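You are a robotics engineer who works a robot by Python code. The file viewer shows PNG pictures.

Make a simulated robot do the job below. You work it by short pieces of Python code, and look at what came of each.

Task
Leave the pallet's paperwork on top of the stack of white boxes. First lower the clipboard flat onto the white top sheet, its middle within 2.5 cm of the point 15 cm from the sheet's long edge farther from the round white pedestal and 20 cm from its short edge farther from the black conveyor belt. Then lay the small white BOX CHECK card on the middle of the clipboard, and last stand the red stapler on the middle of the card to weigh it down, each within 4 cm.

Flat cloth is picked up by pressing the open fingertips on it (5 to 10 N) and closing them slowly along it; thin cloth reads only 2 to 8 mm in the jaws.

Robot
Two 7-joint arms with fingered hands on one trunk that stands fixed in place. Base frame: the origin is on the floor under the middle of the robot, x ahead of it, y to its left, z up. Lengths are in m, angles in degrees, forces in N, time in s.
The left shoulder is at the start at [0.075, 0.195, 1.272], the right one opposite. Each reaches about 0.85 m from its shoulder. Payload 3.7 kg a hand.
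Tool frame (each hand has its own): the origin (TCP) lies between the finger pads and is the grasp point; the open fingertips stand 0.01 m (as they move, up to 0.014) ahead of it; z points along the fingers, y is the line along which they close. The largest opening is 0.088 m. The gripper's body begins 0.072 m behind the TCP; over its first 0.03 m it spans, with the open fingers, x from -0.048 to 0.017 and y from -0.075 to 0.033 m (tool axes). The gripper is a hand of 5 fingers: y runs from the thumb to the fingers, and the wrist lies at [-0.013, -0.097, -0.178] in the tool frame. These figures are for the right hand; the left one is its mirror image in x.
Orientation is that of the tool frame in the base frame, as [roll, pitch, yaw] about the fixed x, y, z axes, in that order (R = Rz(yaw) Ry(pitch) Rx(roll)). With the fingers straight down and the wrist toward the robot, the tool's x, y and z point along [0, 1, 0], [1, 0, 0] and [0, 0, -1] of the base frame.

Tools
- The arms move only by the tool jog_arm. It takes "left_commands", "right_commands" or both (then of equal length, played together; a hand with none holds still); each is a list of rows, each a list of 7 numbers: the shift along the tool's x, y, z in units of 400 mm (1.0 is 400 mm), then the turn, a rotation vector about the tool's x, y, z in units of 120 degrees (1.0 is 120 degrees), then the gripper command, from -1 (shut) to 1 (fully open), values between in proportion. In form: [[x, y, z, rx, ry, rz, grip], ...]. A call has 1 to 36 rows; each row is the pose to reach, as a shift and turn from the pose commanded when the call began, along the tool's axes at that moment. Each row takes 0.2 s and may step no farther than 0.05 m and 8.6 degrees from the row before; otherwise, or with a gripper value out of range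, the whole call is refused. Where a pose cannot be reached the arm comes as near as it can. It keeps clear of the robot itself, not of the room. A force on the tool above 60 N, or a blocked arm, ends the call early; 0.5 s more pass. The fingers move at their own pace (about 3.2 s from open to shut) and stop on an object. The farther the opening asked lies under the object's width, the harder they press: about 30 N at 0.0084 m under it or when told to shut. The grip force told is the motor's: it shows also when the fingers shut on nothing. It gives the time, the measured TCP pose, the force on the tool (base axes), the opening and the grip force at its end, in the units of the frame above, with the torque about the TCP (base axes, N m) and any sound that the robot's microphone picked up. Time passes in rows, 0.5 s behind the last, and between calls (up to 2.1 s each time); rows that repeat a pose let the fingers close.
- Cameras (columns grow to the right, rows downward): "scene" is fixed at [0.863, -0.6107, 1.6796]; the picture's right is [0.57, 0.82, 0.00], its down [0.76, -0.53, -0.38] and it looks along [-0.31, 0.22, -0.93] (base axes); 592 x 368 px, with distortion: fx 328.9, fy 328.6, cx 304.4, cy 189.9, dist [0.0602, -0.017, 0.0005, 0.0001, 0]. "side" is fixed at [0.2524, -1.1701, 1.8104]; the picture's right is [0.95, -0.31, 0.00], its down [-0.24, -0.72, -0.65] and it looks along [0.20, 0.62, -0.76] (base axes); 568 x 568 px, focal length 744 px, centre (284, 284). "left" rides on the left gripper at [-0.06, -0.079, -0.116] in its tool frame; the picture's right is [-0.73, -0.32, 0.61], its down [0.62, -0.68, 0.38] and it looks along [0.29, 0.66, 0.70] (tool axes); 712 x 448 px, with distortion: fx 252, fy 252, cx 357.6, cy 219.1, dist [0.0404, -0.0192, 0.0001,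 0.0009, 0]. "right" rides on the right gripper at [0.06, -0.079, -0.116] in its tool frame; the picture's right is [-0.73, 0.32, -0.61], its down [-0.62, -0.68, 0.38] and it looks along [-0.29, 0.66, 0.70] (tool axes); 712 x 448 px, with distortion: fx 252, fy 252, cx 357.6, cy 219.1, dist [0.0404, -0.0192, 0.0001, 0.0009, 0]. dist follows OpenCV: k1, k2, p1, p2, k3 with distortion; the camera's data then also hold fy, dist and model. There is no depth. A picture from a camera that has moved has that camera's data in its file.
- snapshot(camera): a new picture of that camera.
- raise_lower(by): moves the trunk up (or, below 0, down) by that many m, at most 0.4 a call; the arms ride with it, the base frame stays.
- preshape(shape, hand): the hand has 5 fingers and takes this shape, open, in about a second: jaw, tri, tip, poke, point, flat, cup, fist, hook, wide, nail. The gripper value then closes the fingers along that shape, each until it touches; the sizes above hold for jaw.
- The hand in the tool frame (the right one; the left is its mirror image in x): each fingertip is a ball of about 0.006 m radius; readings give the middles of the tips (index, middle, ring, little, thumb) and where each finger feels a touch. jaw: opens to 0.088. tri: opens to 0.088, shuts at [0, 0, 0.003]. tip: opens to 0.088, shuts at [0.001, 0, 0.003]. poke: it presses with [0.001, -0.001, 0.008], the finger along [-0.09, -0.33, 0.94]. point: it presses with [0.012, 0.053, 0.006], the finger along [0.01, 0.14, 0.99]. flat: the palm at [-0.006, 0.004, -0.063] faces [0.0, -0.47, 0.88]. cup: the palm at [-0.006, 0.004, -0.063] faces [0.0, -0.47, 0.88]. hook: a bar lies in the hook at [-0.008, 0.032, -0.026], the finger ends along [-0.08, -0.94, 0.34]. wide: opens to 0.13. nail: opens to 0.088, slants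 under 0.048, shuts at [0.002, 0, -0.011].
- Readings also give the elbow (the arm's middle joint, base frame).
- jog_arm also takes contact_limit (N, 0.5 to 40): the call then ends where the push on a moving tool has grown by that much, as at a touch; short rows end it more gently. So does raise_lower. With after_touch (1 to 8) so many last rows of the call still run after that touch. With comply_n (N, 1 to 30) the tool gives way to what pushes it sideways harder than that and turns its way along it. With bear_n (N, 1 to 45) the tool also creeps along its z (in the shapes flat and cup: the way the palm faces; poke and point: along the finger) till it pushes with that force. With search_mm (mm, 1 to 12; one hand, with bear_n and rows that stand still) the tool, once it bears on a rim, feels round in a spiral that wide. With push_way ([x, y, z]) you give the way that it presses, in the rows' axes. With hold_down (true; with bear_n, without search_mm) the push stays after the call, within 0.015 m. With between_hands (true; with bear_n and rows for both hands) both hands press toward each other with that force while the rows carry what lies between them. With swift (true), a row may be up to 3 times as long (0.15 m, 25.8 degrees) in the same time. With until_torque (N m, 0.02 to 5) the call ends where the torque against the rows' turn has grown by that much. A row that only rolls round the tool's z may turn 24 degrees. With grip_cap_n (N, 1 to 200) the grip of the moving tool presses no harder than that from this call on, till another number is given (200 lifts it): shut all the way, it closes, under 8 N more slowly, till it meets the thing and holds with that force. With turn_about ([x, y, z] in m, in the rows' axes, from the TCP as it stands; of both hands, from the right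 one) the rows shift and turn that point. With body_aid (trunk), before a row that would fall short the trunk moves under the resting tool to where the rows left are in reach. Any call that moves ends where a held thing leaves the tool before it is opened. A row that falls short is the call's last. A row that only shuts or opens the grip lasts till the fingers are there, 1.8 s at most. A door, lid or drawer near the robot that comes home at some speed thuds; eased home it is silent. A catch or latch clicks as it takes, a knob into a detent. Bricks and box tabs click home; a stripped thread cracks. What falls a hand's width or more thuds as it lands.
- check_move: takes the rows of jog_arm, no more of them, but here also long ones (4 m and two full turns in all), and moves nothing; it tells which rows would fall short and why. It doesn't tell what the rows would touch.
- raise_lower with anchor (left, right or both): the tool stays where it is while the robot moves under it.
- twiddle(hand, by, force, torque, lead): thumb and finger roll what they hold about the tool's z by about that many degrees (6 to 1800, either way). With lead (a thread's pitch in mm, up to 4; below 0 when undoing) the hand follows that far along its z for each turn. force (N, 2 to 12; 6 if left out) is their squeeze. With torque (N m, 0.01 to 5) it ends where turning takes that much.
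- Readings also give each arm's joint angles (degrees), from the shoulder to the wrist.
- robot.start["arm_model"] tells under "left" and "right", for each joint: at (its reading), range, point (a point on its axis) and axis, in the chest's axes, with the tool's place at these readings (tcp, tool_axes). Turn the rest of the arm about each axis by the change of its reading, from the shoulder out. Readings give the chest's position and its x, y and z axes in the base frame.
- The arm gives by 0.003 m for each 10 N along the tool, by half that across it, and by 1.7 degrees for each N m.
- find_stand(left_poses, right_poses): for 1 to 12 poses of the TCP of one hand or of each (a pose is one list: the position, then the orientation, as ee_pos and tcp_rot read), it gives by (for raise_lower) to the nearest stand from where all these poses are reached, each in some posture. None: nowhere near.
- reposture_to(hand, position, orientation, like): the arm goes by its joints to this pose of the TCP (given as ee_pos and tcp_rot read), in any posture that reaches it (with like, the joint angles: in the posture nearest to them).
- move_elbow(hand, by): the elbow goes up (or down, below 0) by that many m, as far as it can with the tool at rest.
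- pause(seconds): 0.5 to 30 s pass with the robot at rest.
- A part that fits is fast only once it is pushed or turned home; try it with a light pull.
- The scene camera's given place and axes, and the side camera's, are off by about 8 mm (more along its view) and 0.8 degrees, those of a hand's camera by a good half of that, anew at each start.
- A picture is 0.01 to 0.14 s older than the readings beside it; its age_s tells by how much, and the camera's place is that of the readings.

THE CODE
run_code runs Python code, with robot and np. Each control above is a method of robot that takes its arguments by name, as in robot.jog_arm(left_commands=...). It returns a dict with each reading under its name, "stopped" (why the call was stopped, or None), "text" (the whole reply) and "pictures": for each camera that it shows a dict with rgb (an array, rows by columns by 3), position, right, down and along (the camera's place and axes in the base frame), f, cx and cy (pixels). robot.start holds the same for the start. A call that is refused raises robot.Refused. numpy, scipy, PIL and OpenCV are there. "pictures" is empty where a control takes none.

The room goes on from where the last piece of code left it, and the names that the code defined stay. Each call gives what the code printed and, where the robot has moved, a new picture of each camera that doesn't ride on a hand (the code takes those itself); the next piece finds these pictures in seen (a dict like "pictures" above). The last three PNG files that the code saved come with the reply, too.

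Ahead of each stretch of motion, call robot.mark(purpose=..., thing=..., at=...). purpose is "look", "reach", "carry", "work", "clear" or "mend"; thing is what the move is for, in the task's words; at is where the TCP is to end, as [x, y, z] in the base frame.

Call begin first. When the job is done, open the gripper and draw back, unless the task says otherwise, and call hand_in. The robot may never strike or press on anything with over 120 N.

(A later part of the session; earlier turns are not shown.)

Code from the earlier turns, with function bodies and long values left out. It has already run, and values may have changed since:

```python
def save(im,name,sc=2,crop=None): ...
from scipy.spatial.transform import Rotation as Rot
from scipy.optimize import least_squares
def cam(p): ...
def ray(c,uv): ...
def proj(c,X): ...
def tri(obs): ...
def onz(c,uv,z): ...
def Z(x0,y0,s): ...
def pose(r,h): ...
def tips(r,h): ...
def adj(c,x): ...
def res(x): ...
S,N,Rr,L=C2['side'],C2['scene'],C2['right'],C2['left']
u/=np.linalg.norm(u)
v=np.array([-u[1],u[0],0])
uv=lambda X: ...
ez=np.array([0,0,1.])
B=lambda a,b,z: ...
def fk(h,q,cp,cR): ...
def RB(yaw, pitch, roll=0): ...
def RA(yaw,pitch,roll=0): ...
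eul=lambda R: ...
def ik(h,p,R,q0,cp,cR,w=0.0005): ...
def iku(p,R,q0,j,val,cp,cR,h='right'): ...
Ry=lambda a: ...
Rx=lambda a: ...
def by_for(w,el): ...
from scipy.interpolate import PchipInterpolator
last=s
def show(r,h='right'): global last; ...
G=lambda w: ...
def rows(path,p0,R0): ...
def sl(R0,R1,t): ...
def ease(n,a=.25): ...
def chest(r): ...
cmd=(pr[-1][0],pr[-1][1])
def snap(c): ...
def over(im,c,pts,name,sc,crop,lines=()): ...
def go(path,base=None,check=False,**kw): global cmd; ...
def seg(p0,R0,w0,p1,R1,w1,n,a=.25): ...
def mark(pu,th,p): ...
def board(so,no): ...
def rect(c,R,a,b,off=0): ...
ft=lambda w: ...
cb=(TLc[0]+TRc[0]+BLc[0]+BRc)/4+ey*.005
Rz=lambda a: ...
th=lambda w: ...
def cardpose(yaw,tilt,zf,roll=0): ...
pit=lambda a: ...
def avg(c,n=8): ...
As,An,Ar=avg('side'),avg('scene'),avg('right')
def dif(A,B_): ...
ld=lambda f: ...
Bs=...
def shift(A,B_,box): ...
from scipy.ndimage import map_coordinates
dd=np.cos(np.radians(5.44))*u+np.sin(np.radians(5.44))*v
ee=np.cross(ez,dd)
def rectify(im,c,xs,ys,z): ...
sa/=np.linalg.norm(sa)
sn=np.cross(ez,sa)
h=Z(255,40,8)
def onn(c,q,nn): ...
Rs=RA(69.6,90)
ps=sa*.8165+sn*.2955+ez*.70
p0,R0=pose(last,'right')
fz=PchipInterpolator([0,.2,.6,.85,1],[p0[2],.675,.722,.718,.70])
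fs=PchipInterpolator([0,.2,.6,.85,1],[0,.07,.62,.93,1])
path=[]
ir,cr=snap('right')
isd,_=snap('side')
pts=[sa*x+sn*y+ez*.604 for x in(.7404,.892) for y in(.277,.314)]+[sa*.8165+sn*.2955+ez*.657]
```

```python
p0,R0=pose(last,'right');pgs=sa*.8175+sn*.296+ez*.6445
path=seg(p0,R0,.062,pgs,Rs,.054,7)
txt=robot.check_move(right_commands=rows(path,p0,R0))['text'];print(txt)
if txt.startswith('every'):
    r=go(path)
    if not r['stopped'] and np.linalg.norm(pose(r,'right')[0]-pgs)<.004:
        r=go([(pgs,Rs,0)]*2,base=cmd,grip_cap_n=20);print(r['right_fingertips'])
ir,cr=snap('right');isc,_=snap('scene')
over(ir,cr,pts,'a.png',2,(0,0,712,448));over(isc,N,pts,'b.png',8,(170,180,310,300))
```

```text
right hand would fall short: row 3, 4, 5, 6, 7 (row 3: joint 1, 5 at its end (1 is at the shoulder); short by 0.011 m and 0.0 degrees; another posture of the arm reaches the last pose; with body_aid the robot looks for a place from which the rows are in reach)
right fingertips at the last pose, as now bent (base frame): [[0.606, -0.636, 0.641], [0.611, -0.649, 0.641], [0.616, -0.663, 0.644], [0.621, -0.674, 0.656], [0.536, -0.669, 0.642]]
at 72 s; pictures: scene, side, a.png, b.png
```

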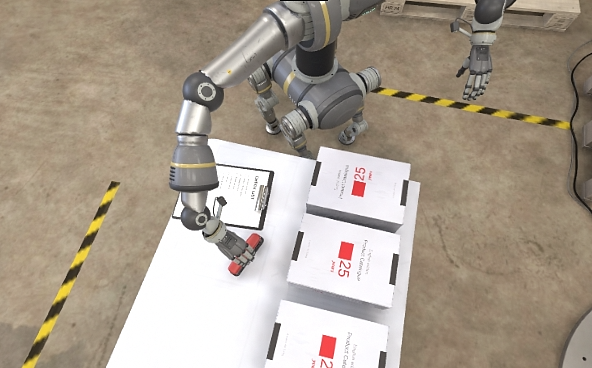

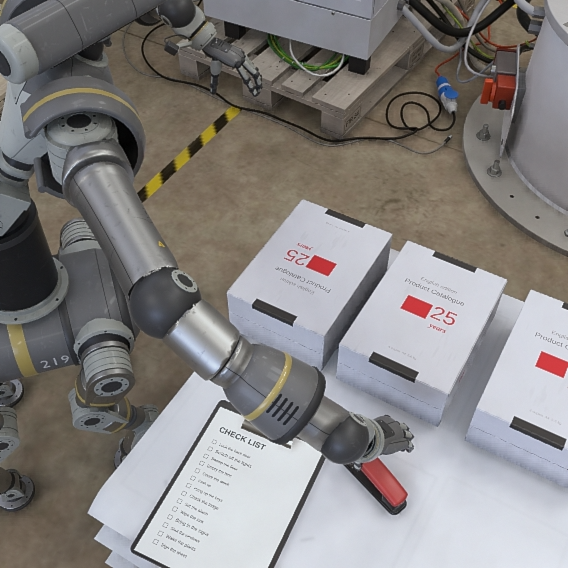

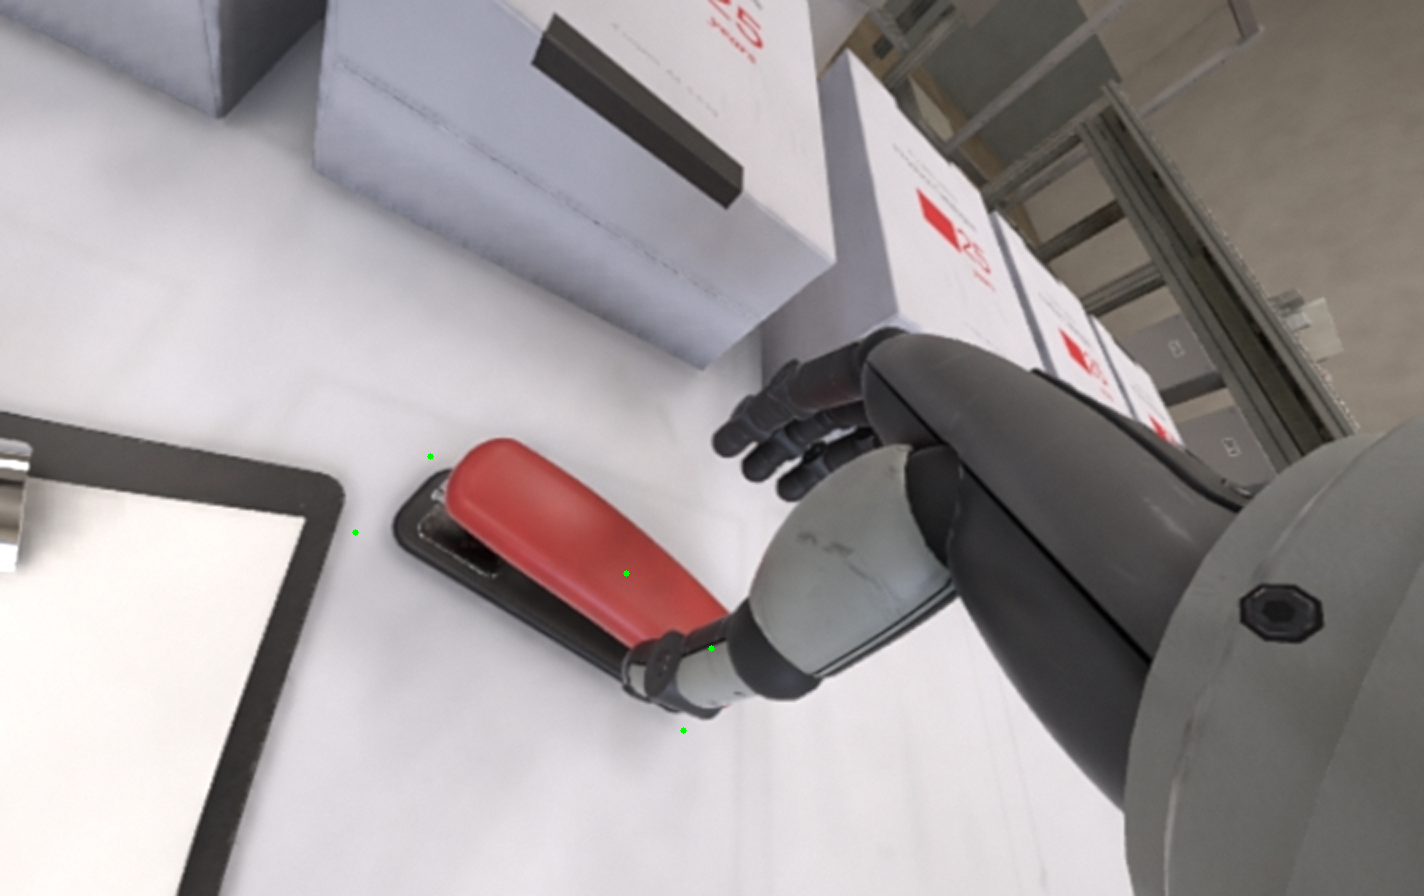

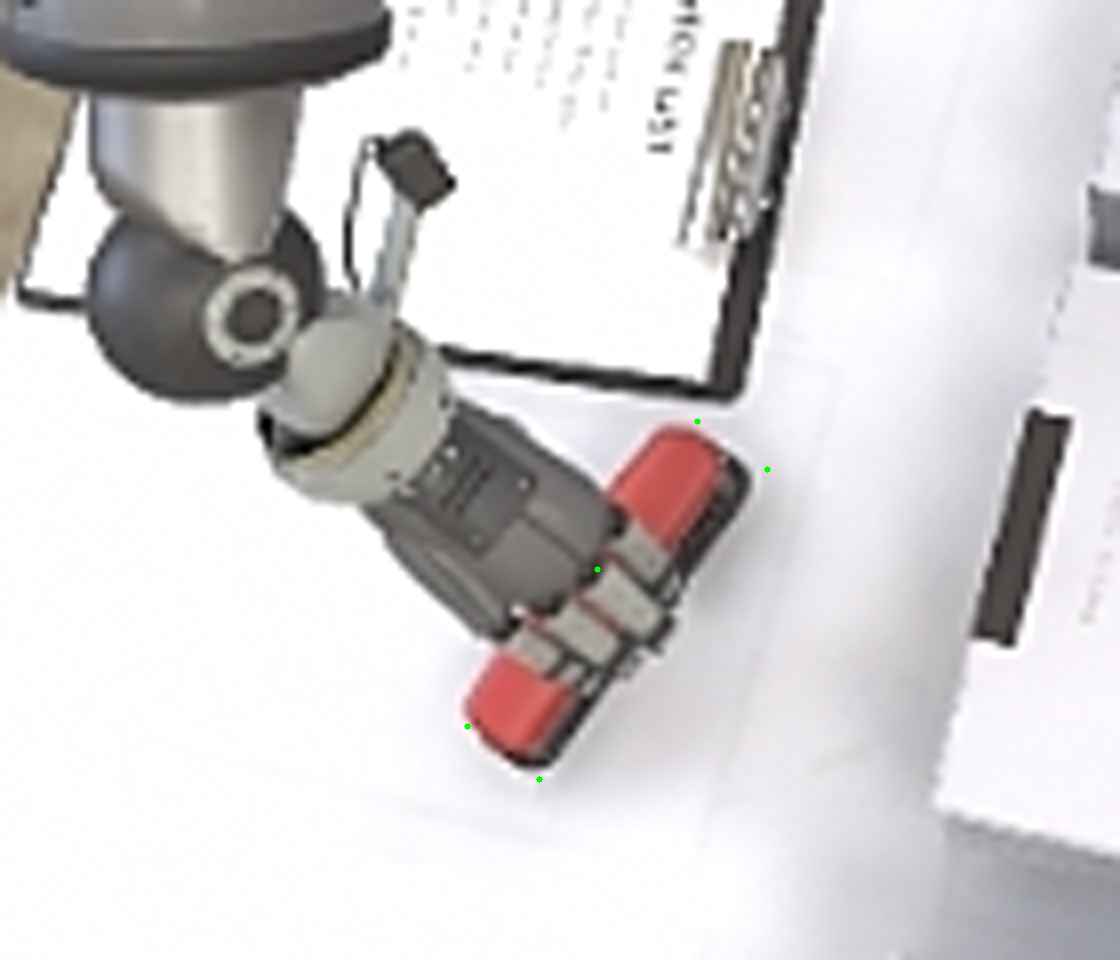

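```python
def carry(pg_,Rg_,dy,n=18):
    p1=cb*[1,1,0]+Rz(dy)@(pg_-(sa*.8165+sn*.2955))+ez*.018;R1=Rz(dy)@Rg_
    fz=PchipInterpolator([0,.25,.5,.8,1],[pg_[2],pg_[2]+.04,pg_[2]+.055,pg_[2]+.042,p1[2]]);fs=PchipInterpolator([0,.2,.5,.85,1],[0,.05,.5,.97,1]);o=[]
    for t in ease(n,.2):
        k=float(fs(t));p=pg_+(p1-pg_)*k;p[2]=fz(t);o.append((p,sl(Rg_,R1,k),0))
    return o
for ly,lx in((5,0),(8,0),(11,0),(0,8),(4,5),(6,6),(8,4)):
    Rg_=RA(69.6,90+lx)@Ry(-ly)
    path=seg(p0,R0,.062,pgs,Rg_,.054,7)+carry(pgs,Rg_,-64)
    print(ly,lx,robot.check_move(right_commands=rows(path,p0,R0))['text'].split('\n')[0])
```

```text
5 0 right hand would fall short: row 3, 4, 5, 6, 7, 8, 9, 10 (row 3: joint 1, 5 at its end (1 is at the shoulder); short by 0.007 m and 0.0 degrees; another posture of the arm reaches the last pose; with body_aid the robot looks for a place from which the rows are in reach)
8 0 right hand would fall short: row 4, 5, 6, 7, 8, 9, 10 (row 4: joint 1, 5 at its end (1 is at the shoulder); short by 0.013 m and 1.0 degrees; another posture of the arm reaches the last pose; with body_aid the robot looks for a place from which the rows are in reach)
11 0 right hand would fall short: row 4, 5, 6, 7, 8, 9 (row 4: joint 1, 5 at its end (1 is at the shoulder); short by 0.011 m and 2.0 degrees; another posture of the arm reaches the last pose; with body_aid the robot looks for a place from which the rows are in reach)
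0 8 right hand would fall short: row 6, 7, 8 (row 6: joint 1, 5 at its end (1 is at the shoulder); short by 0.01 m and 1.0 degrees; another posture of the arm reaches the last pose; with body_aid the robot looks for a place from which the rows are in reach)
4 5 right hand would fall short: row 6, 7, 8 (row 6: joint 1, 5 at its end (1 is at the shoulder); short by 0.011 m and 1.0 degrees; another posture of the arm reaches the last pose; with body_aid the robot looks for a place from which the rows are in reach)
6 6 every row is in reach
8 4 right hand would fall short: row 7 (row 7: joint 1, 5 at its end (1 is at the shoulder); short by 0.005 m and 0.0 degrees; another posture of the arm reaches the last pose; with body_aid the robot looks for a place from which the rows are in reach)
at 72 s; pictures: scene, side
```

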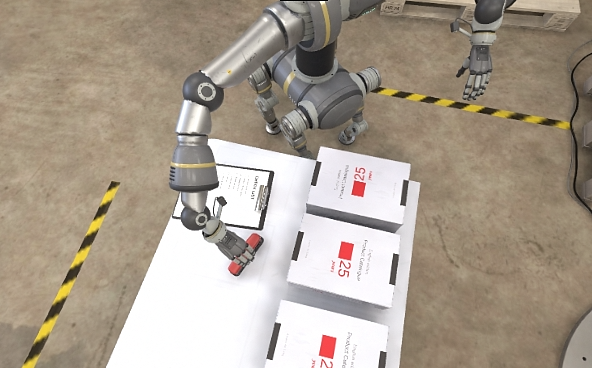

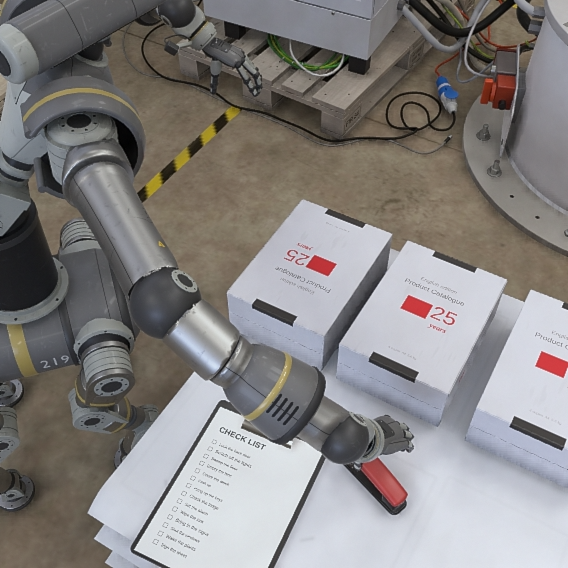

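```python
path=seg(p0,R0,.062,pgs,Rs,.056,7)
r=go(path,body_aid='trunk');print(r['chest position'],r['left_ee_pos'])
pe,Re=pose(r,'right');print(pe-pgs,np.degrees(Rot.from_matrix(Re.T@Rs).magnitude()))
if not r['stopped'] and np.linalg.norm(pe-pgs)<.004:
    r=go([(pgs,Rs,0)]*2,base=cmd,grip_cap_n=20);print(r['right_fingertips'])
ir,cr=snap('right');isc,_=snap('scene')
over(ir,cr,pts,'a.png',2,(0,0,712,448));over(isc,N,pts,'b.png',8,(170,180,310,300))
```

```text
t 73.4 stopped None | uvz [ 0.8685 -0.0079  0.6895] z-axis [-0.0039 -0.0004 -1.    ] F [0.4, -0.6, -0.2] T [-0.03, -0.02, 0.02] open 0.0592 gf 0.1 q [-63.4, 97.5, 58.1, 53.6, 165.0, -44.7, -89.8] elbow [0.2974, -0.5224, 1.0317]
   right hand out of reach, approached as far as the arm can row 3 (row 3: joint 1, 5 at its end (1 is at the shoulder); short by 0.012 m and 0.0 degrees)
   right joints allow a turn about the tool's z of [20.0, 0.0]
   moved under the tool (ahead, left, up) [0.0, 0.0, 0.0]
[0.2159, 0.0005, 1.0731] [0.5666, 0.17, 0.8543]
[-0.0005  0.0008  0.045 ] 0.2362283463008715
at 73 s; pictures: scene, side, a.png, b.png
```

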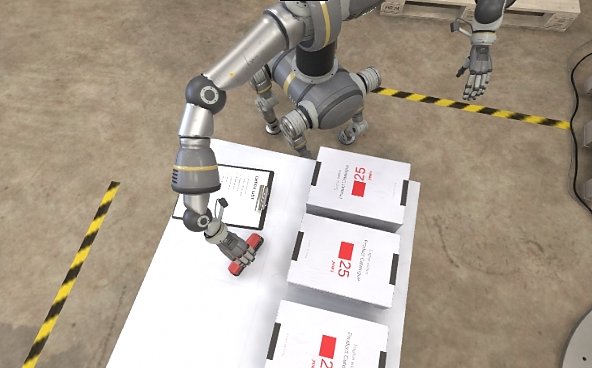

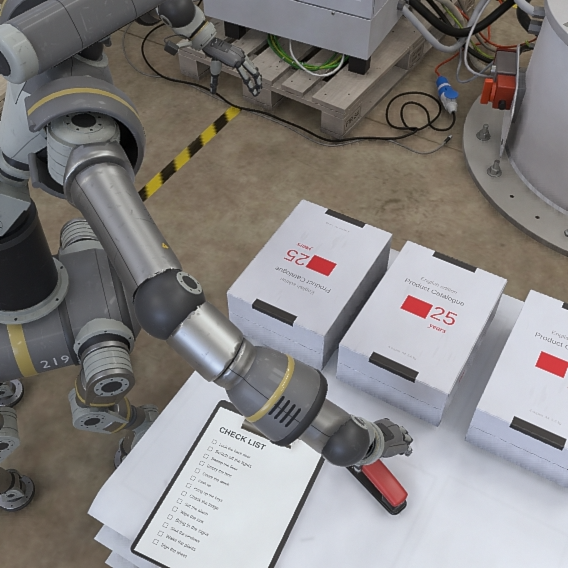

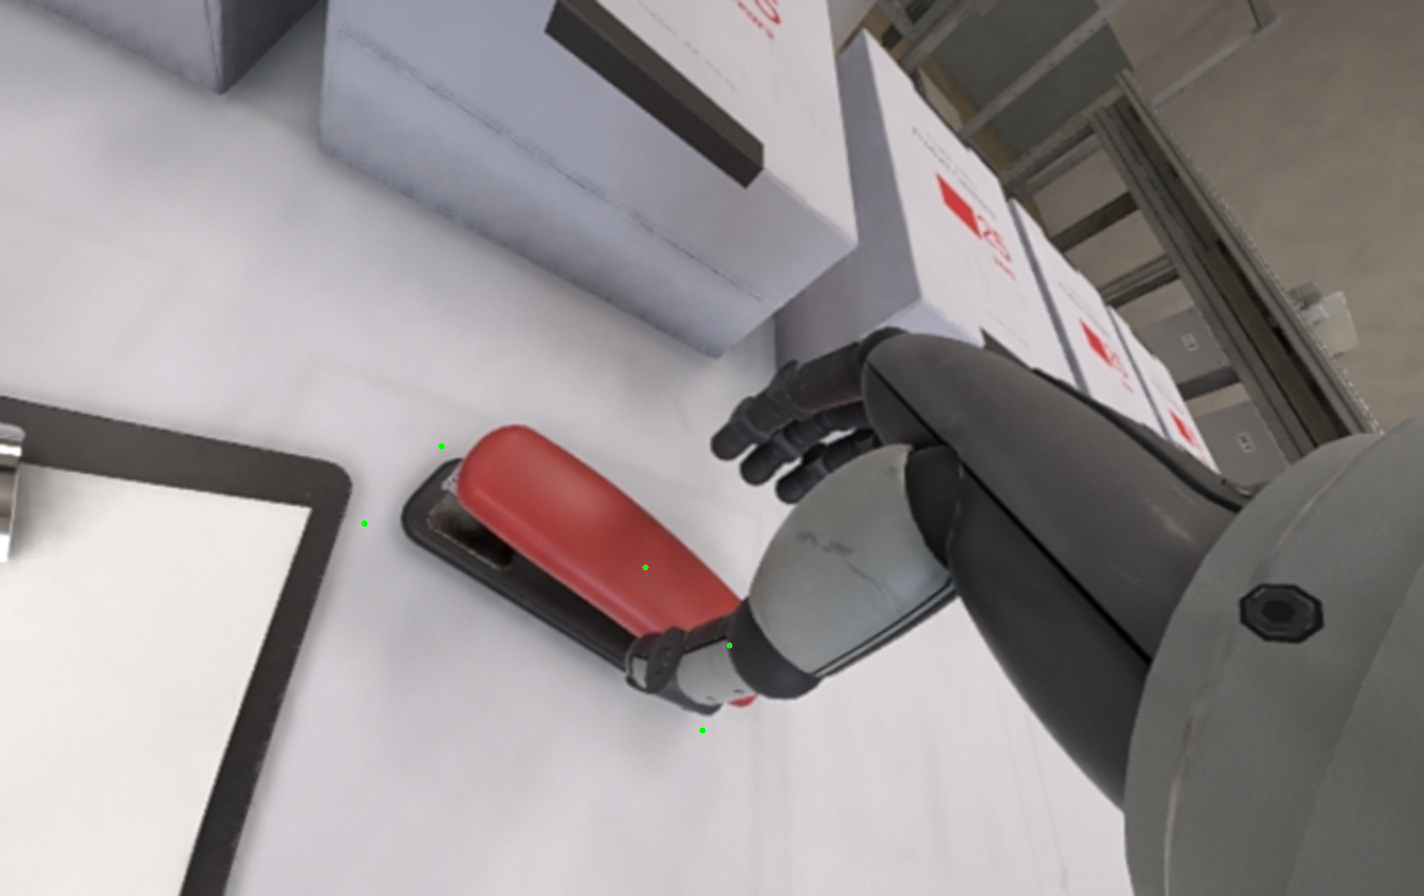

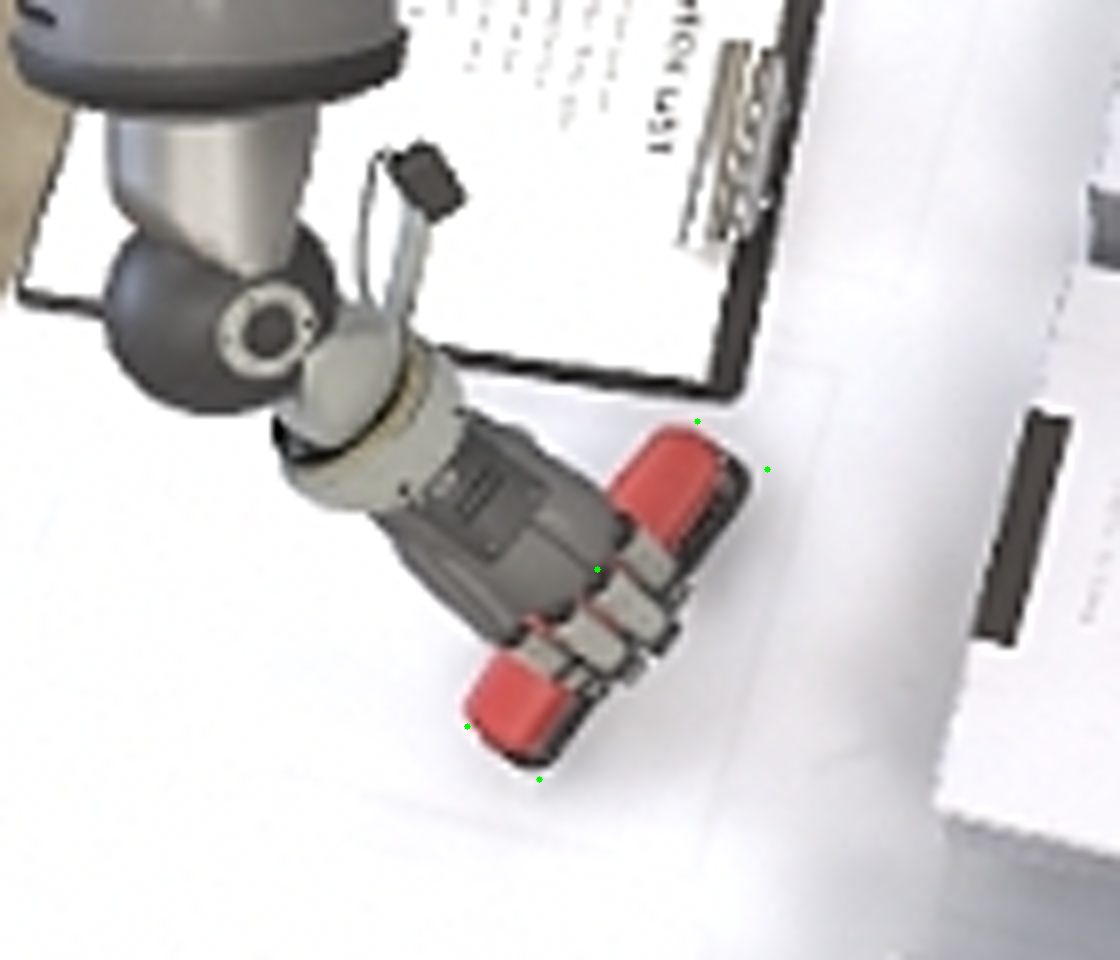

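```python
p0,R0=pose(last,'right');cp,cR=chest(last)
for rate in (100,150,200):
    q=np.array(last['right_joint angles'])
    for dz in (.015,.03,.045):
        th_=38.26+rate*dz;c=cp+np.array([.298*(np.sin(np.radians(th_))-.619),0,-dz])
        q,e=iku(p0-ez*dz,R0,q,4,164,c,Ry(th_));print(rate,dz,np.round(q),round(e,4))
for ly,lx in((6,6),(7,7),(4,9),(0,12),(10,5)):
    Rg_=RA(69.6,90+lx)@Ry(-ly)
    path=seg(p0,R0,.059,pgs,Rg_,.054,7)+carry(pgs,Rg_,-64)
    print(ly,lx,robot.check_move(right_commands=rows(path,p0,R0))['text'].split('\n')[0])
print(robot.check_move(right_commands=[[0,0,0,0,0,0,G(.059)]])['text'],tips(last,'right'))
```

```text
100 0.015 [-64.  96.  60.  54. 164. -45. -90.] 0.0
100 0.03 [-61.  95.  59.  56. 164. -44. -90.] 0.0
100 0.045 [-57.  95.  56.  57. 164. -44. -90.] 0.0
150 0.015 [-62.  96.  60.  55. 164. -44. -90.] 0.0
150 0.03 [-57.  95.  56.  57. 164. -44. -90.] 0.0
150 0.045 [-50.  93.  51.  58. 164. -44. -91.] 0.0
200 0.015 [-61.  95.  59.  56. 164. -44. -90.] 0.0
200 0.03 [-52.  94.  53.  58. 164. -44. -91.] 0.0
200 0.045 [-38.  92.  42.  60. 164. -43. -91.] 0.0
6 6 every row is in reach
7 7 every row is in reach
4 9 every row is in reach
0 12 every row is in reach
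10 5 every row is in reach
every row is in reach
right fingertips at the last pose, as now bent (base frame): [[0.603, -0.636, 0.687], [0.609, -0.649, 0.686], [0.615, -0.663, 0.69], [0.62, -0.673, 0.702], [0.537, -0.667, 0.688]] [[ 0.6037 -0.6357  0.6863]
 [ 0.6094 -0.6483  0.6868]
 [ 0.6143 -0.6636  0.689 ]
 [ 0.6197 -0.6736  0.7013]
 [ 0.5372 -0.6673  0.6879]]
at 73 s; pictures: scene, side
```

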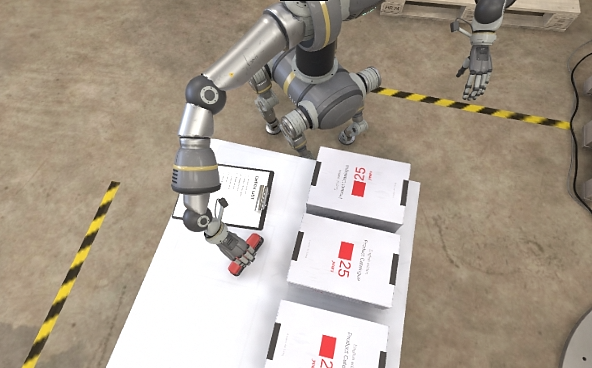

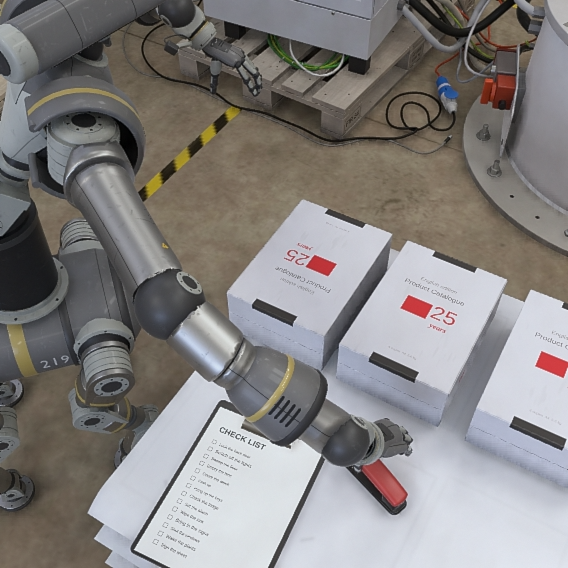

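```python
Rs=RA(69.6,95.5)@Ry(-10);pgs=sa*.8165+sn*.2965+ez*.646
mark('reach','red stapler',pgs)
path=[(p0+(pgs-p0)*t,sl(R0,Rs,min(1,t*1.25)),.059-.004*t) for t in ease(7)]
r=go(path)
pe,Re=pose(r,'right');print(pe-pgs,np.degrees(Rot.from_matrix(Re.T@Rs).magnitude()))
if not r['stopped'] and np.linalg.norm(pe-pgs)<.004:
    r=go([(pgs,Rs,0)]*2,base=cmd,grip_cap_n=20);print(r['right_fingertips'],tips(r,'right')[:,2])
ir,cr=snap('right');isc,_=snap('scene')
over(ir,cr,pts,'a.png',2,(0,0,712,448));over(isc,N,pts,'b.png',8,(170,180,310,300))
```

```text
t 75.1 stopped None | uvz [ 0.8671 -0.0078  0.6464] z-axis [ 0.1348 -0.1475 -0.9798] F [0.2, -1.0, -0.3] T [-0.03, -0.02, -0.02] open 0.0542 gf 0.2 q [-66.0, 98.4, 56.1, 60.7, 160.9, -27.8, -91.8] elbow [0.3005, -0.5211, 1.0278]
   right joints allow a turn about the tool's z of [20.0, -10.0]
[-0.0015  0.0007  0.0004] 0.30634903291455146
t 77.1 stopped None | uvz [ 0.8673 -0.0076  0.6461] z-axis [ 0.1346 -0.1477 -0.9798] F [-0.4, -1.0, -0.7] T [-0.03, 0.02, 0.07] open 0.0277 gf 20.5 q [-66.0, 98.5, 56.1, 60.6, 160.9, -27.7, -91.8] elbow [0.2989, -0.5197, 1.026]
   left_mean force [0.06, 0.05, -0.35]
   right_mean force [0.09, -0.24, 0.07]
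   right_touch [[0.0048, 0.0183, 0.0011], [-0.0102, 0.018, 0.0022], [-0.0231, 0.0173, 0.0011], None, [0.0013, -0.0186, 0.0018]]
   right joints allow a turn about the tool's z of [20.0, -10.0]
[[0.0053, 0.0206, 0.0033], [-0.0096, 0.021, 0.0025], [-0.0229, 0.0208, 0.0005], [-0.0346, 0.0155, -0.0098], [0.0006, -0.021, 0.0023]] [0.64   0.6434 0.6477 0.6604 0.6457]
at 77 s; pictures: scene, side, a.png, b.png
```

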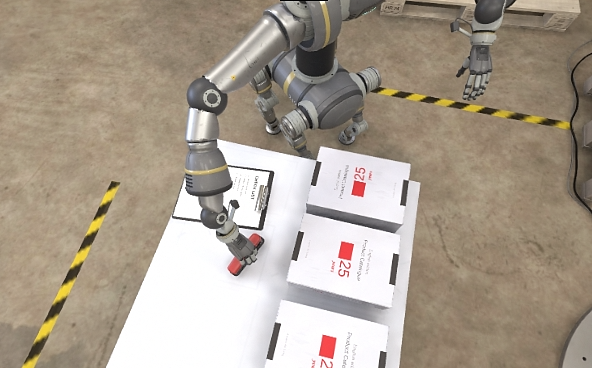

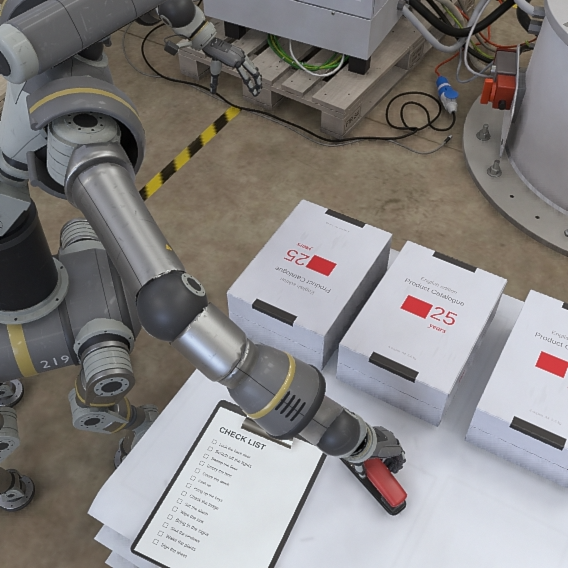

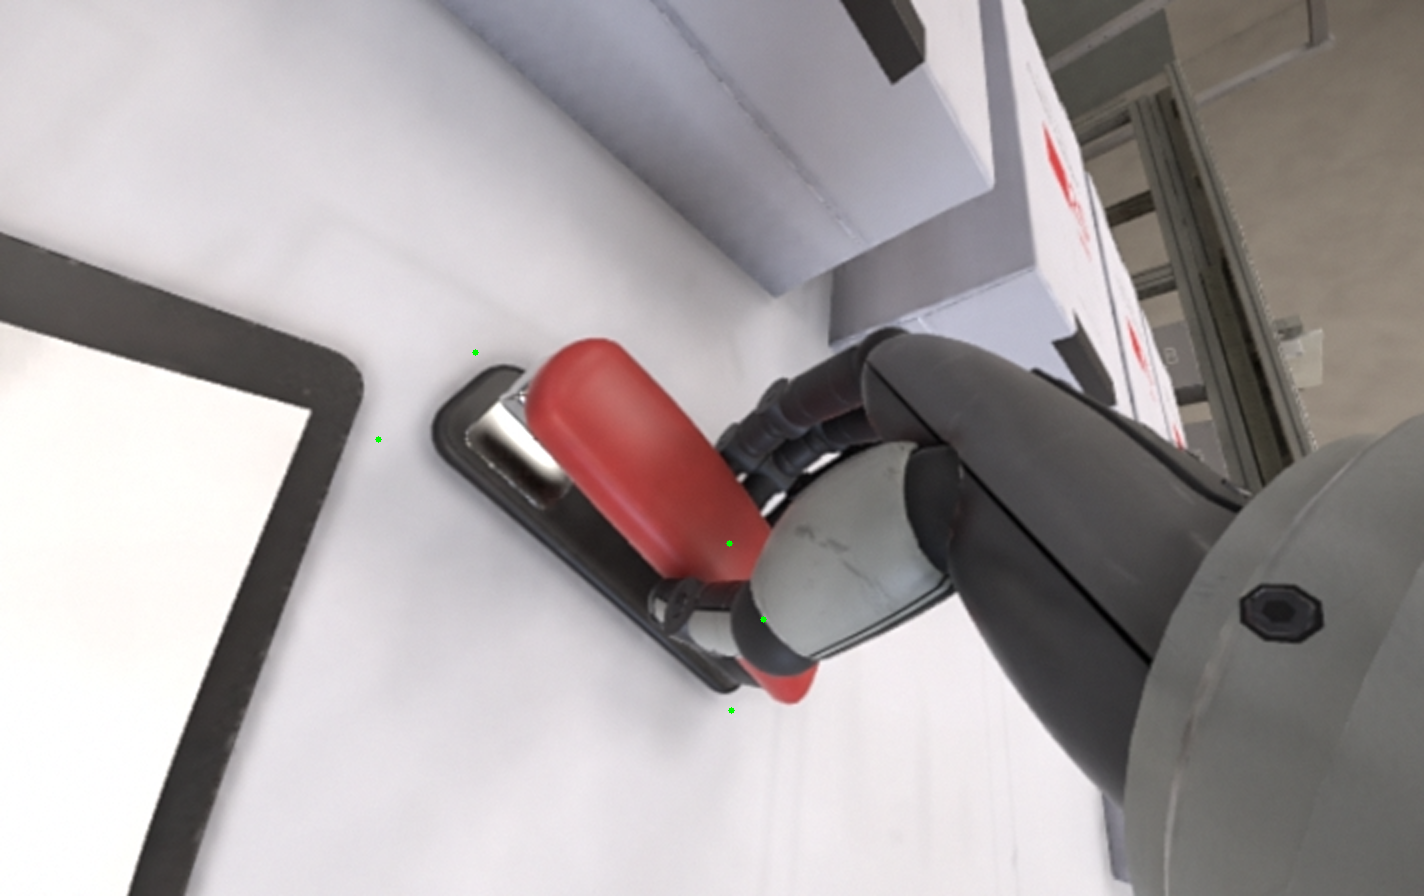

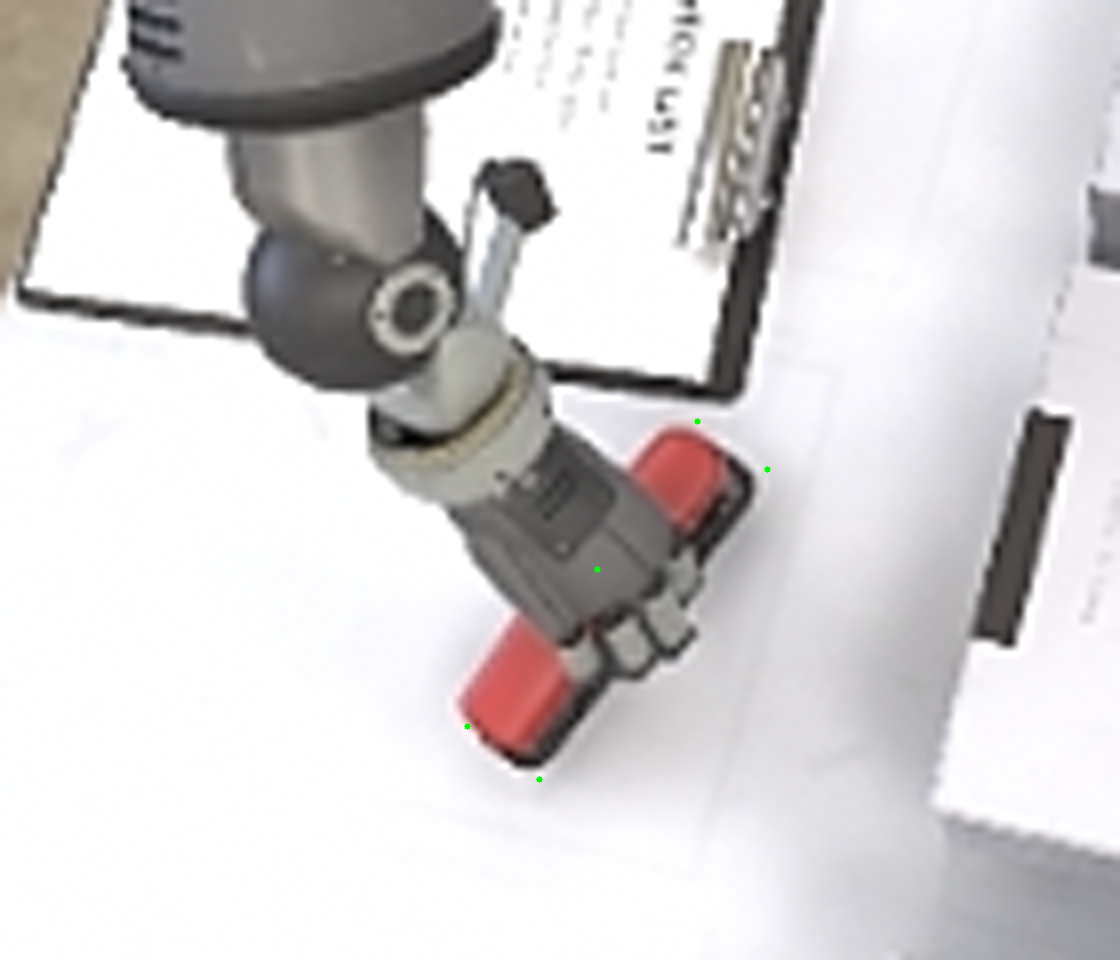

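```python
ir0=ir.copy();p0,R0=pose(last,'right');ptsT=(np.array(pts)-p0)@R0
path=carry(p0,R0,-62,20)
txt=robot.check_move(right_commands=rows(path+[(path[-1][0]-ez*.018,path[-1][1],0)],p0,R0))['text'];print(txt,uv(path[-1][0]))
if txt.startswith('every'):
    mark('carry','red stapler',path[-1][0]-ez*.014)
    r=go(path)
    ir,cr=snap('right');isd,_=snap('side');isc,_=snap('scene');p,R=pose(r,'right');pp=list(p+ptsT@R.T)+[cb]
    over(ir,cr,pp,'a.png',2,(0,0,712,448));over(isd,S,pp,'b.png',4,(60,340,400,568));over(isc,N,pp,'c.png',7,(140,110,300,280))
```

```text
every row is in reach
right fingertips at the last pose, as now bent (base frame): [[0.36, -0.62, 0.641], [0.35, -0.631, 0.644], [0.343, -0.641, 0.649], [0.333, -0.646, 0.662], [0.326, -0.596, 0.647]] [ 0.6807 -0.1506  0.6641]
t 81.2 stopped None | uvz [ 0.6825 -0.1503  0.6655] z-axis [-0.0692 -0.1924 -0.9789] F [0.6, -0.2, -2.5] T [0.03, -0.02, 0.02] open 0.0265 gf 20.5 q [-37.2, 46.9, 48.2, 111.4, 36.1, -44.7, 42.2] elbow [0.0346, -0.4538, 0.9883]
   right_touch [[0.0042, 0.0179, -0.0012], [-0.0087, 0.0183, 0.0046], [-0.0212, 0.0174, 0.0028], None, [-0.0005, -0.0168, 0.0025]]
   right joints allow a turn about the tool's z of [90.0, -20.0]
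at 81 s; pictures: scene, side, a.png, b.png, c.png
```

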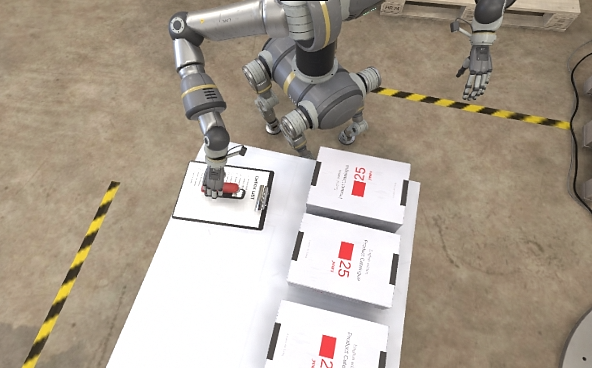

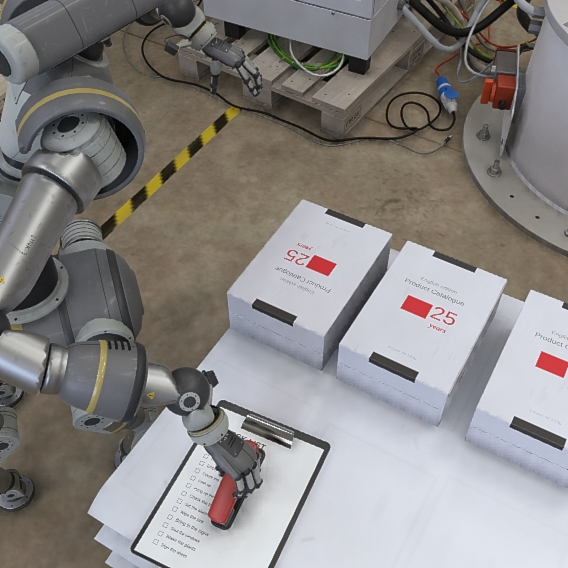

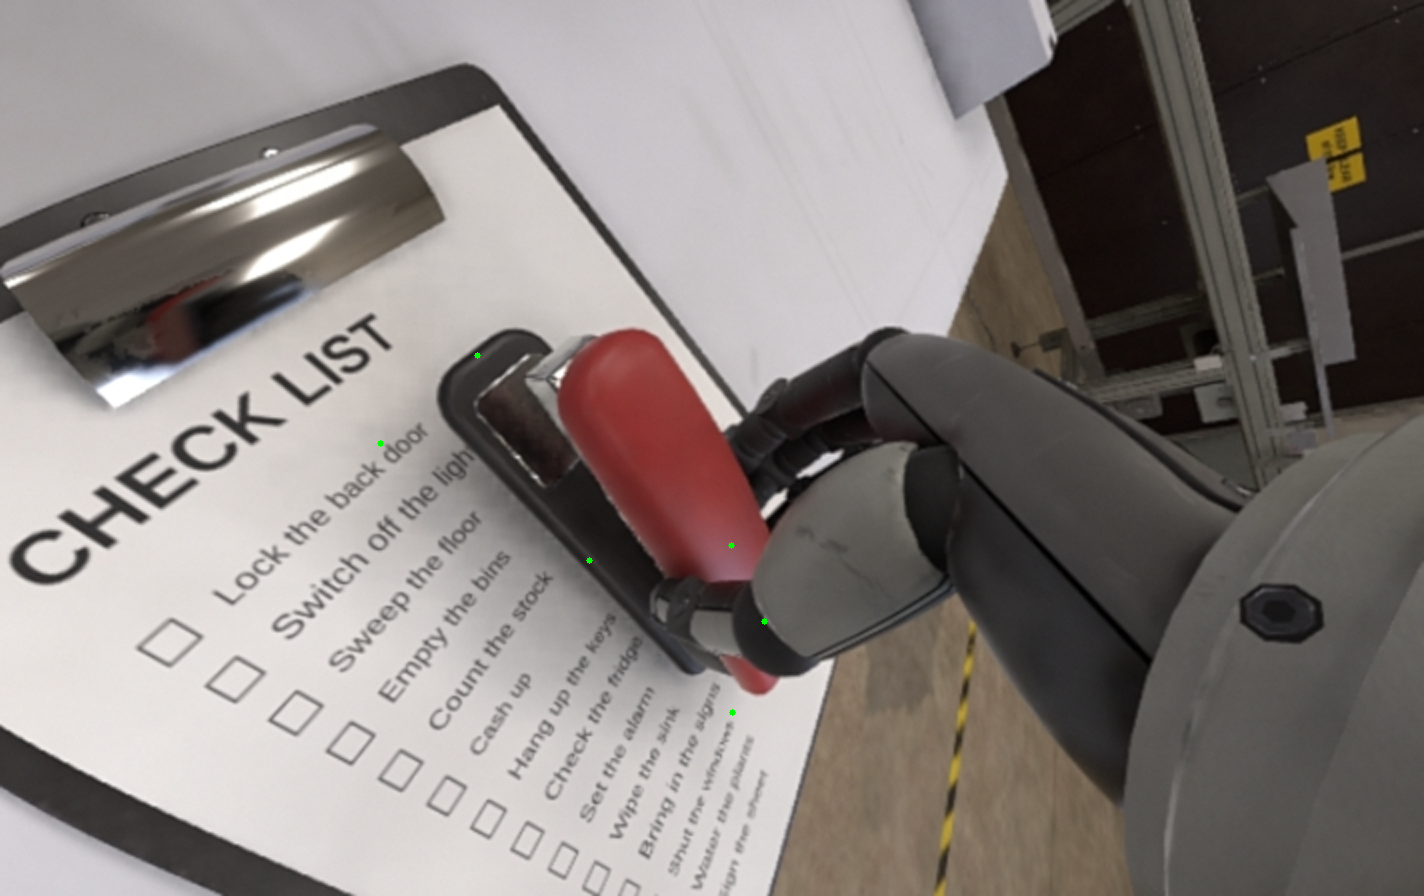

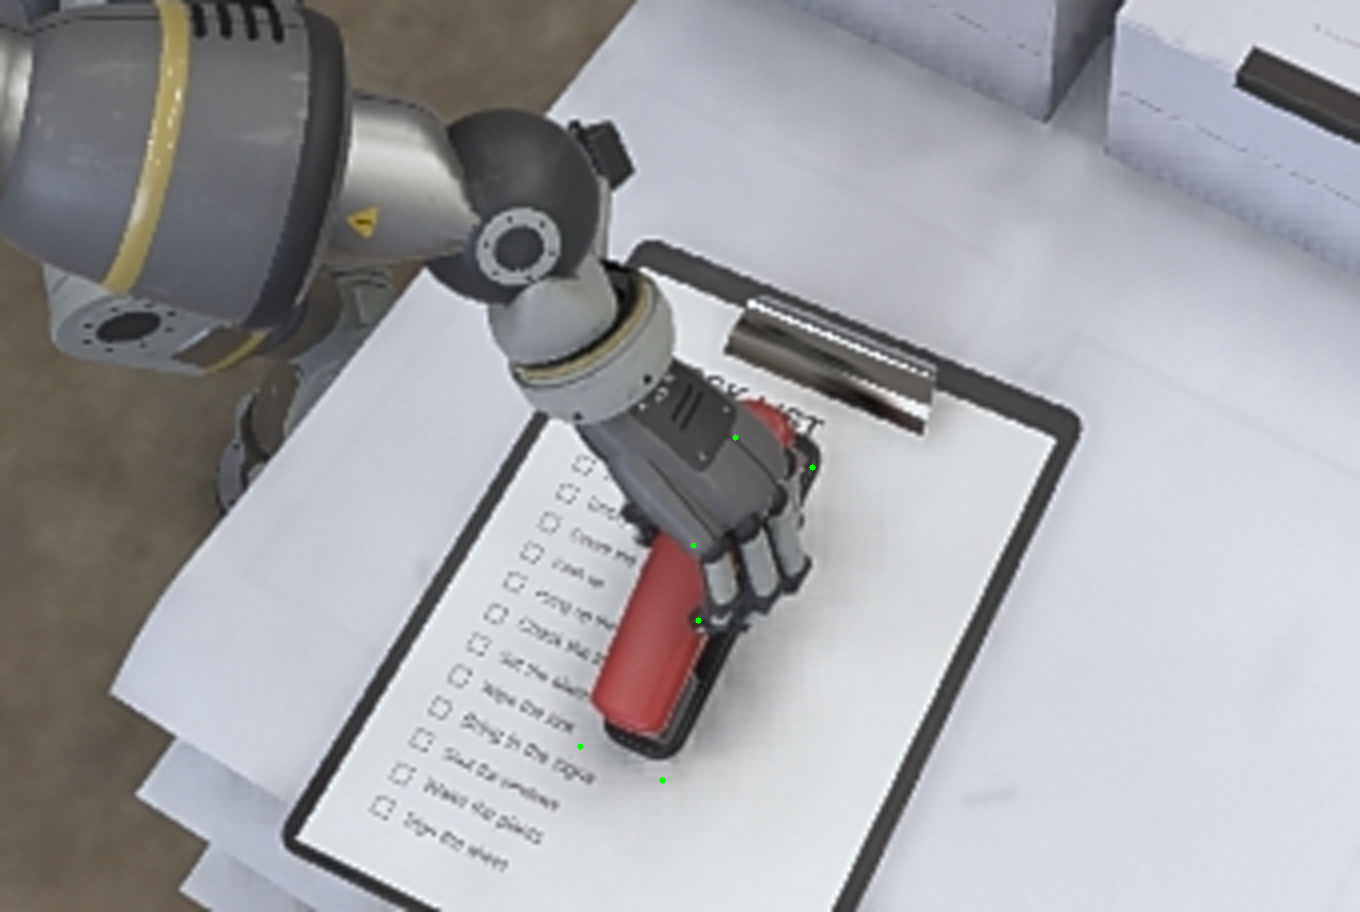

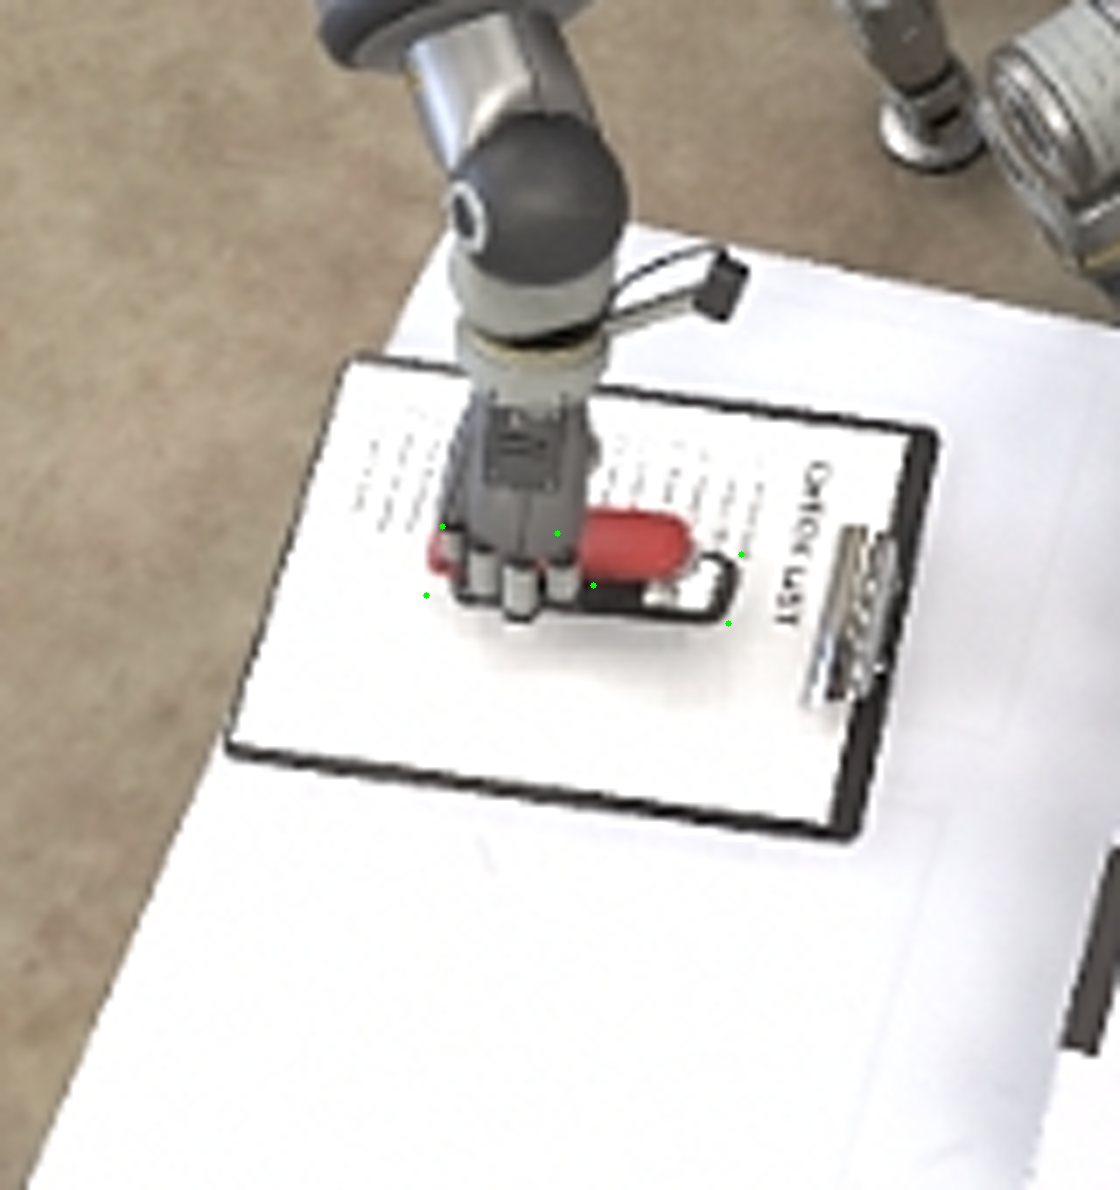

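```python
p,R=pose(last,'right')
cg=dict(cr);cg['R']=R0@R.T@cr['R'];cg['t']=p0+R0@R.T@(cr['t']-p)
cor=[((434,430),(438,398),.607),((505,366),(513,329),.607),((466,437),(475,402),.611),((545,508),(548,487),.611),((724,692),(690,672),.605),((598,339),(636,329),.656),((790,703),(758,694),.635)]
XT=np.array([R0.T@(onz(cg,np.array(a_)/2,z)-p0) for a_,b_,z in cor]);U=np.array([b_ for a_,b_,z in cor])/2
def f(x):
    Y=p+(Rot.from_rotvec(x[:3]).apply(XT)+x[3:])@R.T;return np.r_[(proj(cr,Y)-U).ravel()/1.5,x[3:]/.0015]
o=least_squares(f,np.zeros(6));print(np.degrees(o.x[:3]),o.x[3:],o.cost)
dR=Rot.from_rotvec(o.x[:3]).as_matrix()
upT=dR@R0.T@ez;baseT=dR@R0.T@(sa*.8175+sn*.2955+ez*.602-p0)+o.x[3:];print('up',uv(R@upT),'base',uv(p+R@baseT))
w_=np.cross(R@upT,ez);R1=Rot.from_rotvec(w_/np.linalg.norm(w_)*np.arcsin(np.linalg.norm(w_))).as_matrix()@R
p1=B(.681,-.152,.605)-R1@baseT;print(uv(p1))
path=seg(p,R,0,p1+ez*.007,R1,0,4,0)+seg(p1+ez*.007,R1,0,p1-ez*.005,R1,0,8,0)
go(path,check=True)
```

```text
[-2.3113 10.2632  0.3038] [-0.0001  0.0005 -0.0007] 3.6524214563622794
up [-0.0147 -0.1773  0.984 ] base [ 0.6839 -0.1443  0.6224]
[ 0.6803 -0.1502  0.6485]
every row is in reach
right fingertips at the last pose, as now bent (base frame): [[0.356, -0.617, 0.636], [0.349, -0.63, 0.641], [0.34, -0.639, 0.648], [0.334, -0.642, 0.662], [0.324, -0.594, 0.644]]
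at 81 s; pictures: scene, side
```

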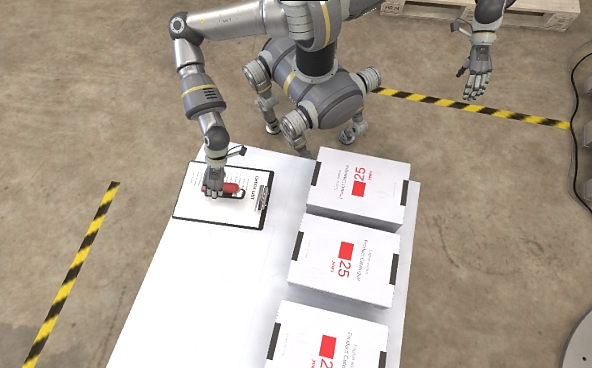

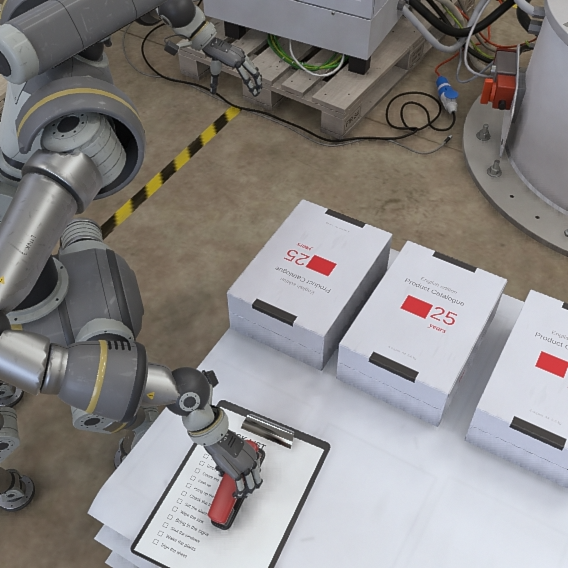

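```python
mark('carry','red stapler',p1)
r=go(path,contact_limit=2.5)
ir,cr=snap('right');isd,_=snap('side');save(ir,'a.png',2);over(isd,S,[cb],'b.png',4,(60,340,400,568))
```

```text
t 83.8 stopped stopped in row 11 (right hand): the force on the tool changed by as much as was asked; the commanded pose now lies on the row's line, as far along as the tool got | uvz [ 0.68   -0.1507  0.6504] z-axis [-0.0831 -0.3634 -0.9279] F [0.2, -0.1, -1.1] T [-0.06, 0.06, 0.02] open 0.0261 gf 20.1 q [-32.7, 50.2, 41.4, 112.0, 25.0, -55.0, 47.2] elbow [0.0528, -0.4621, 0.9752]
   right_touch [[0.0034, 0.018, -0.0011], [-0.0084, 0.0179, 0.0039], [-0.0223, 0.0173, 0.0026], None, [-0.0011, -0.0167, 0.0022]]
   right joints allow a turn about the tool's z of [230.0, -40.0]
   stopped in row 11 (right hand) the force on the tool changed by as much as was asked; the commanded pose now lies on the row's line, as far along as the tool got
at 84 s; pictures: scene, side, a.png, b.png
```

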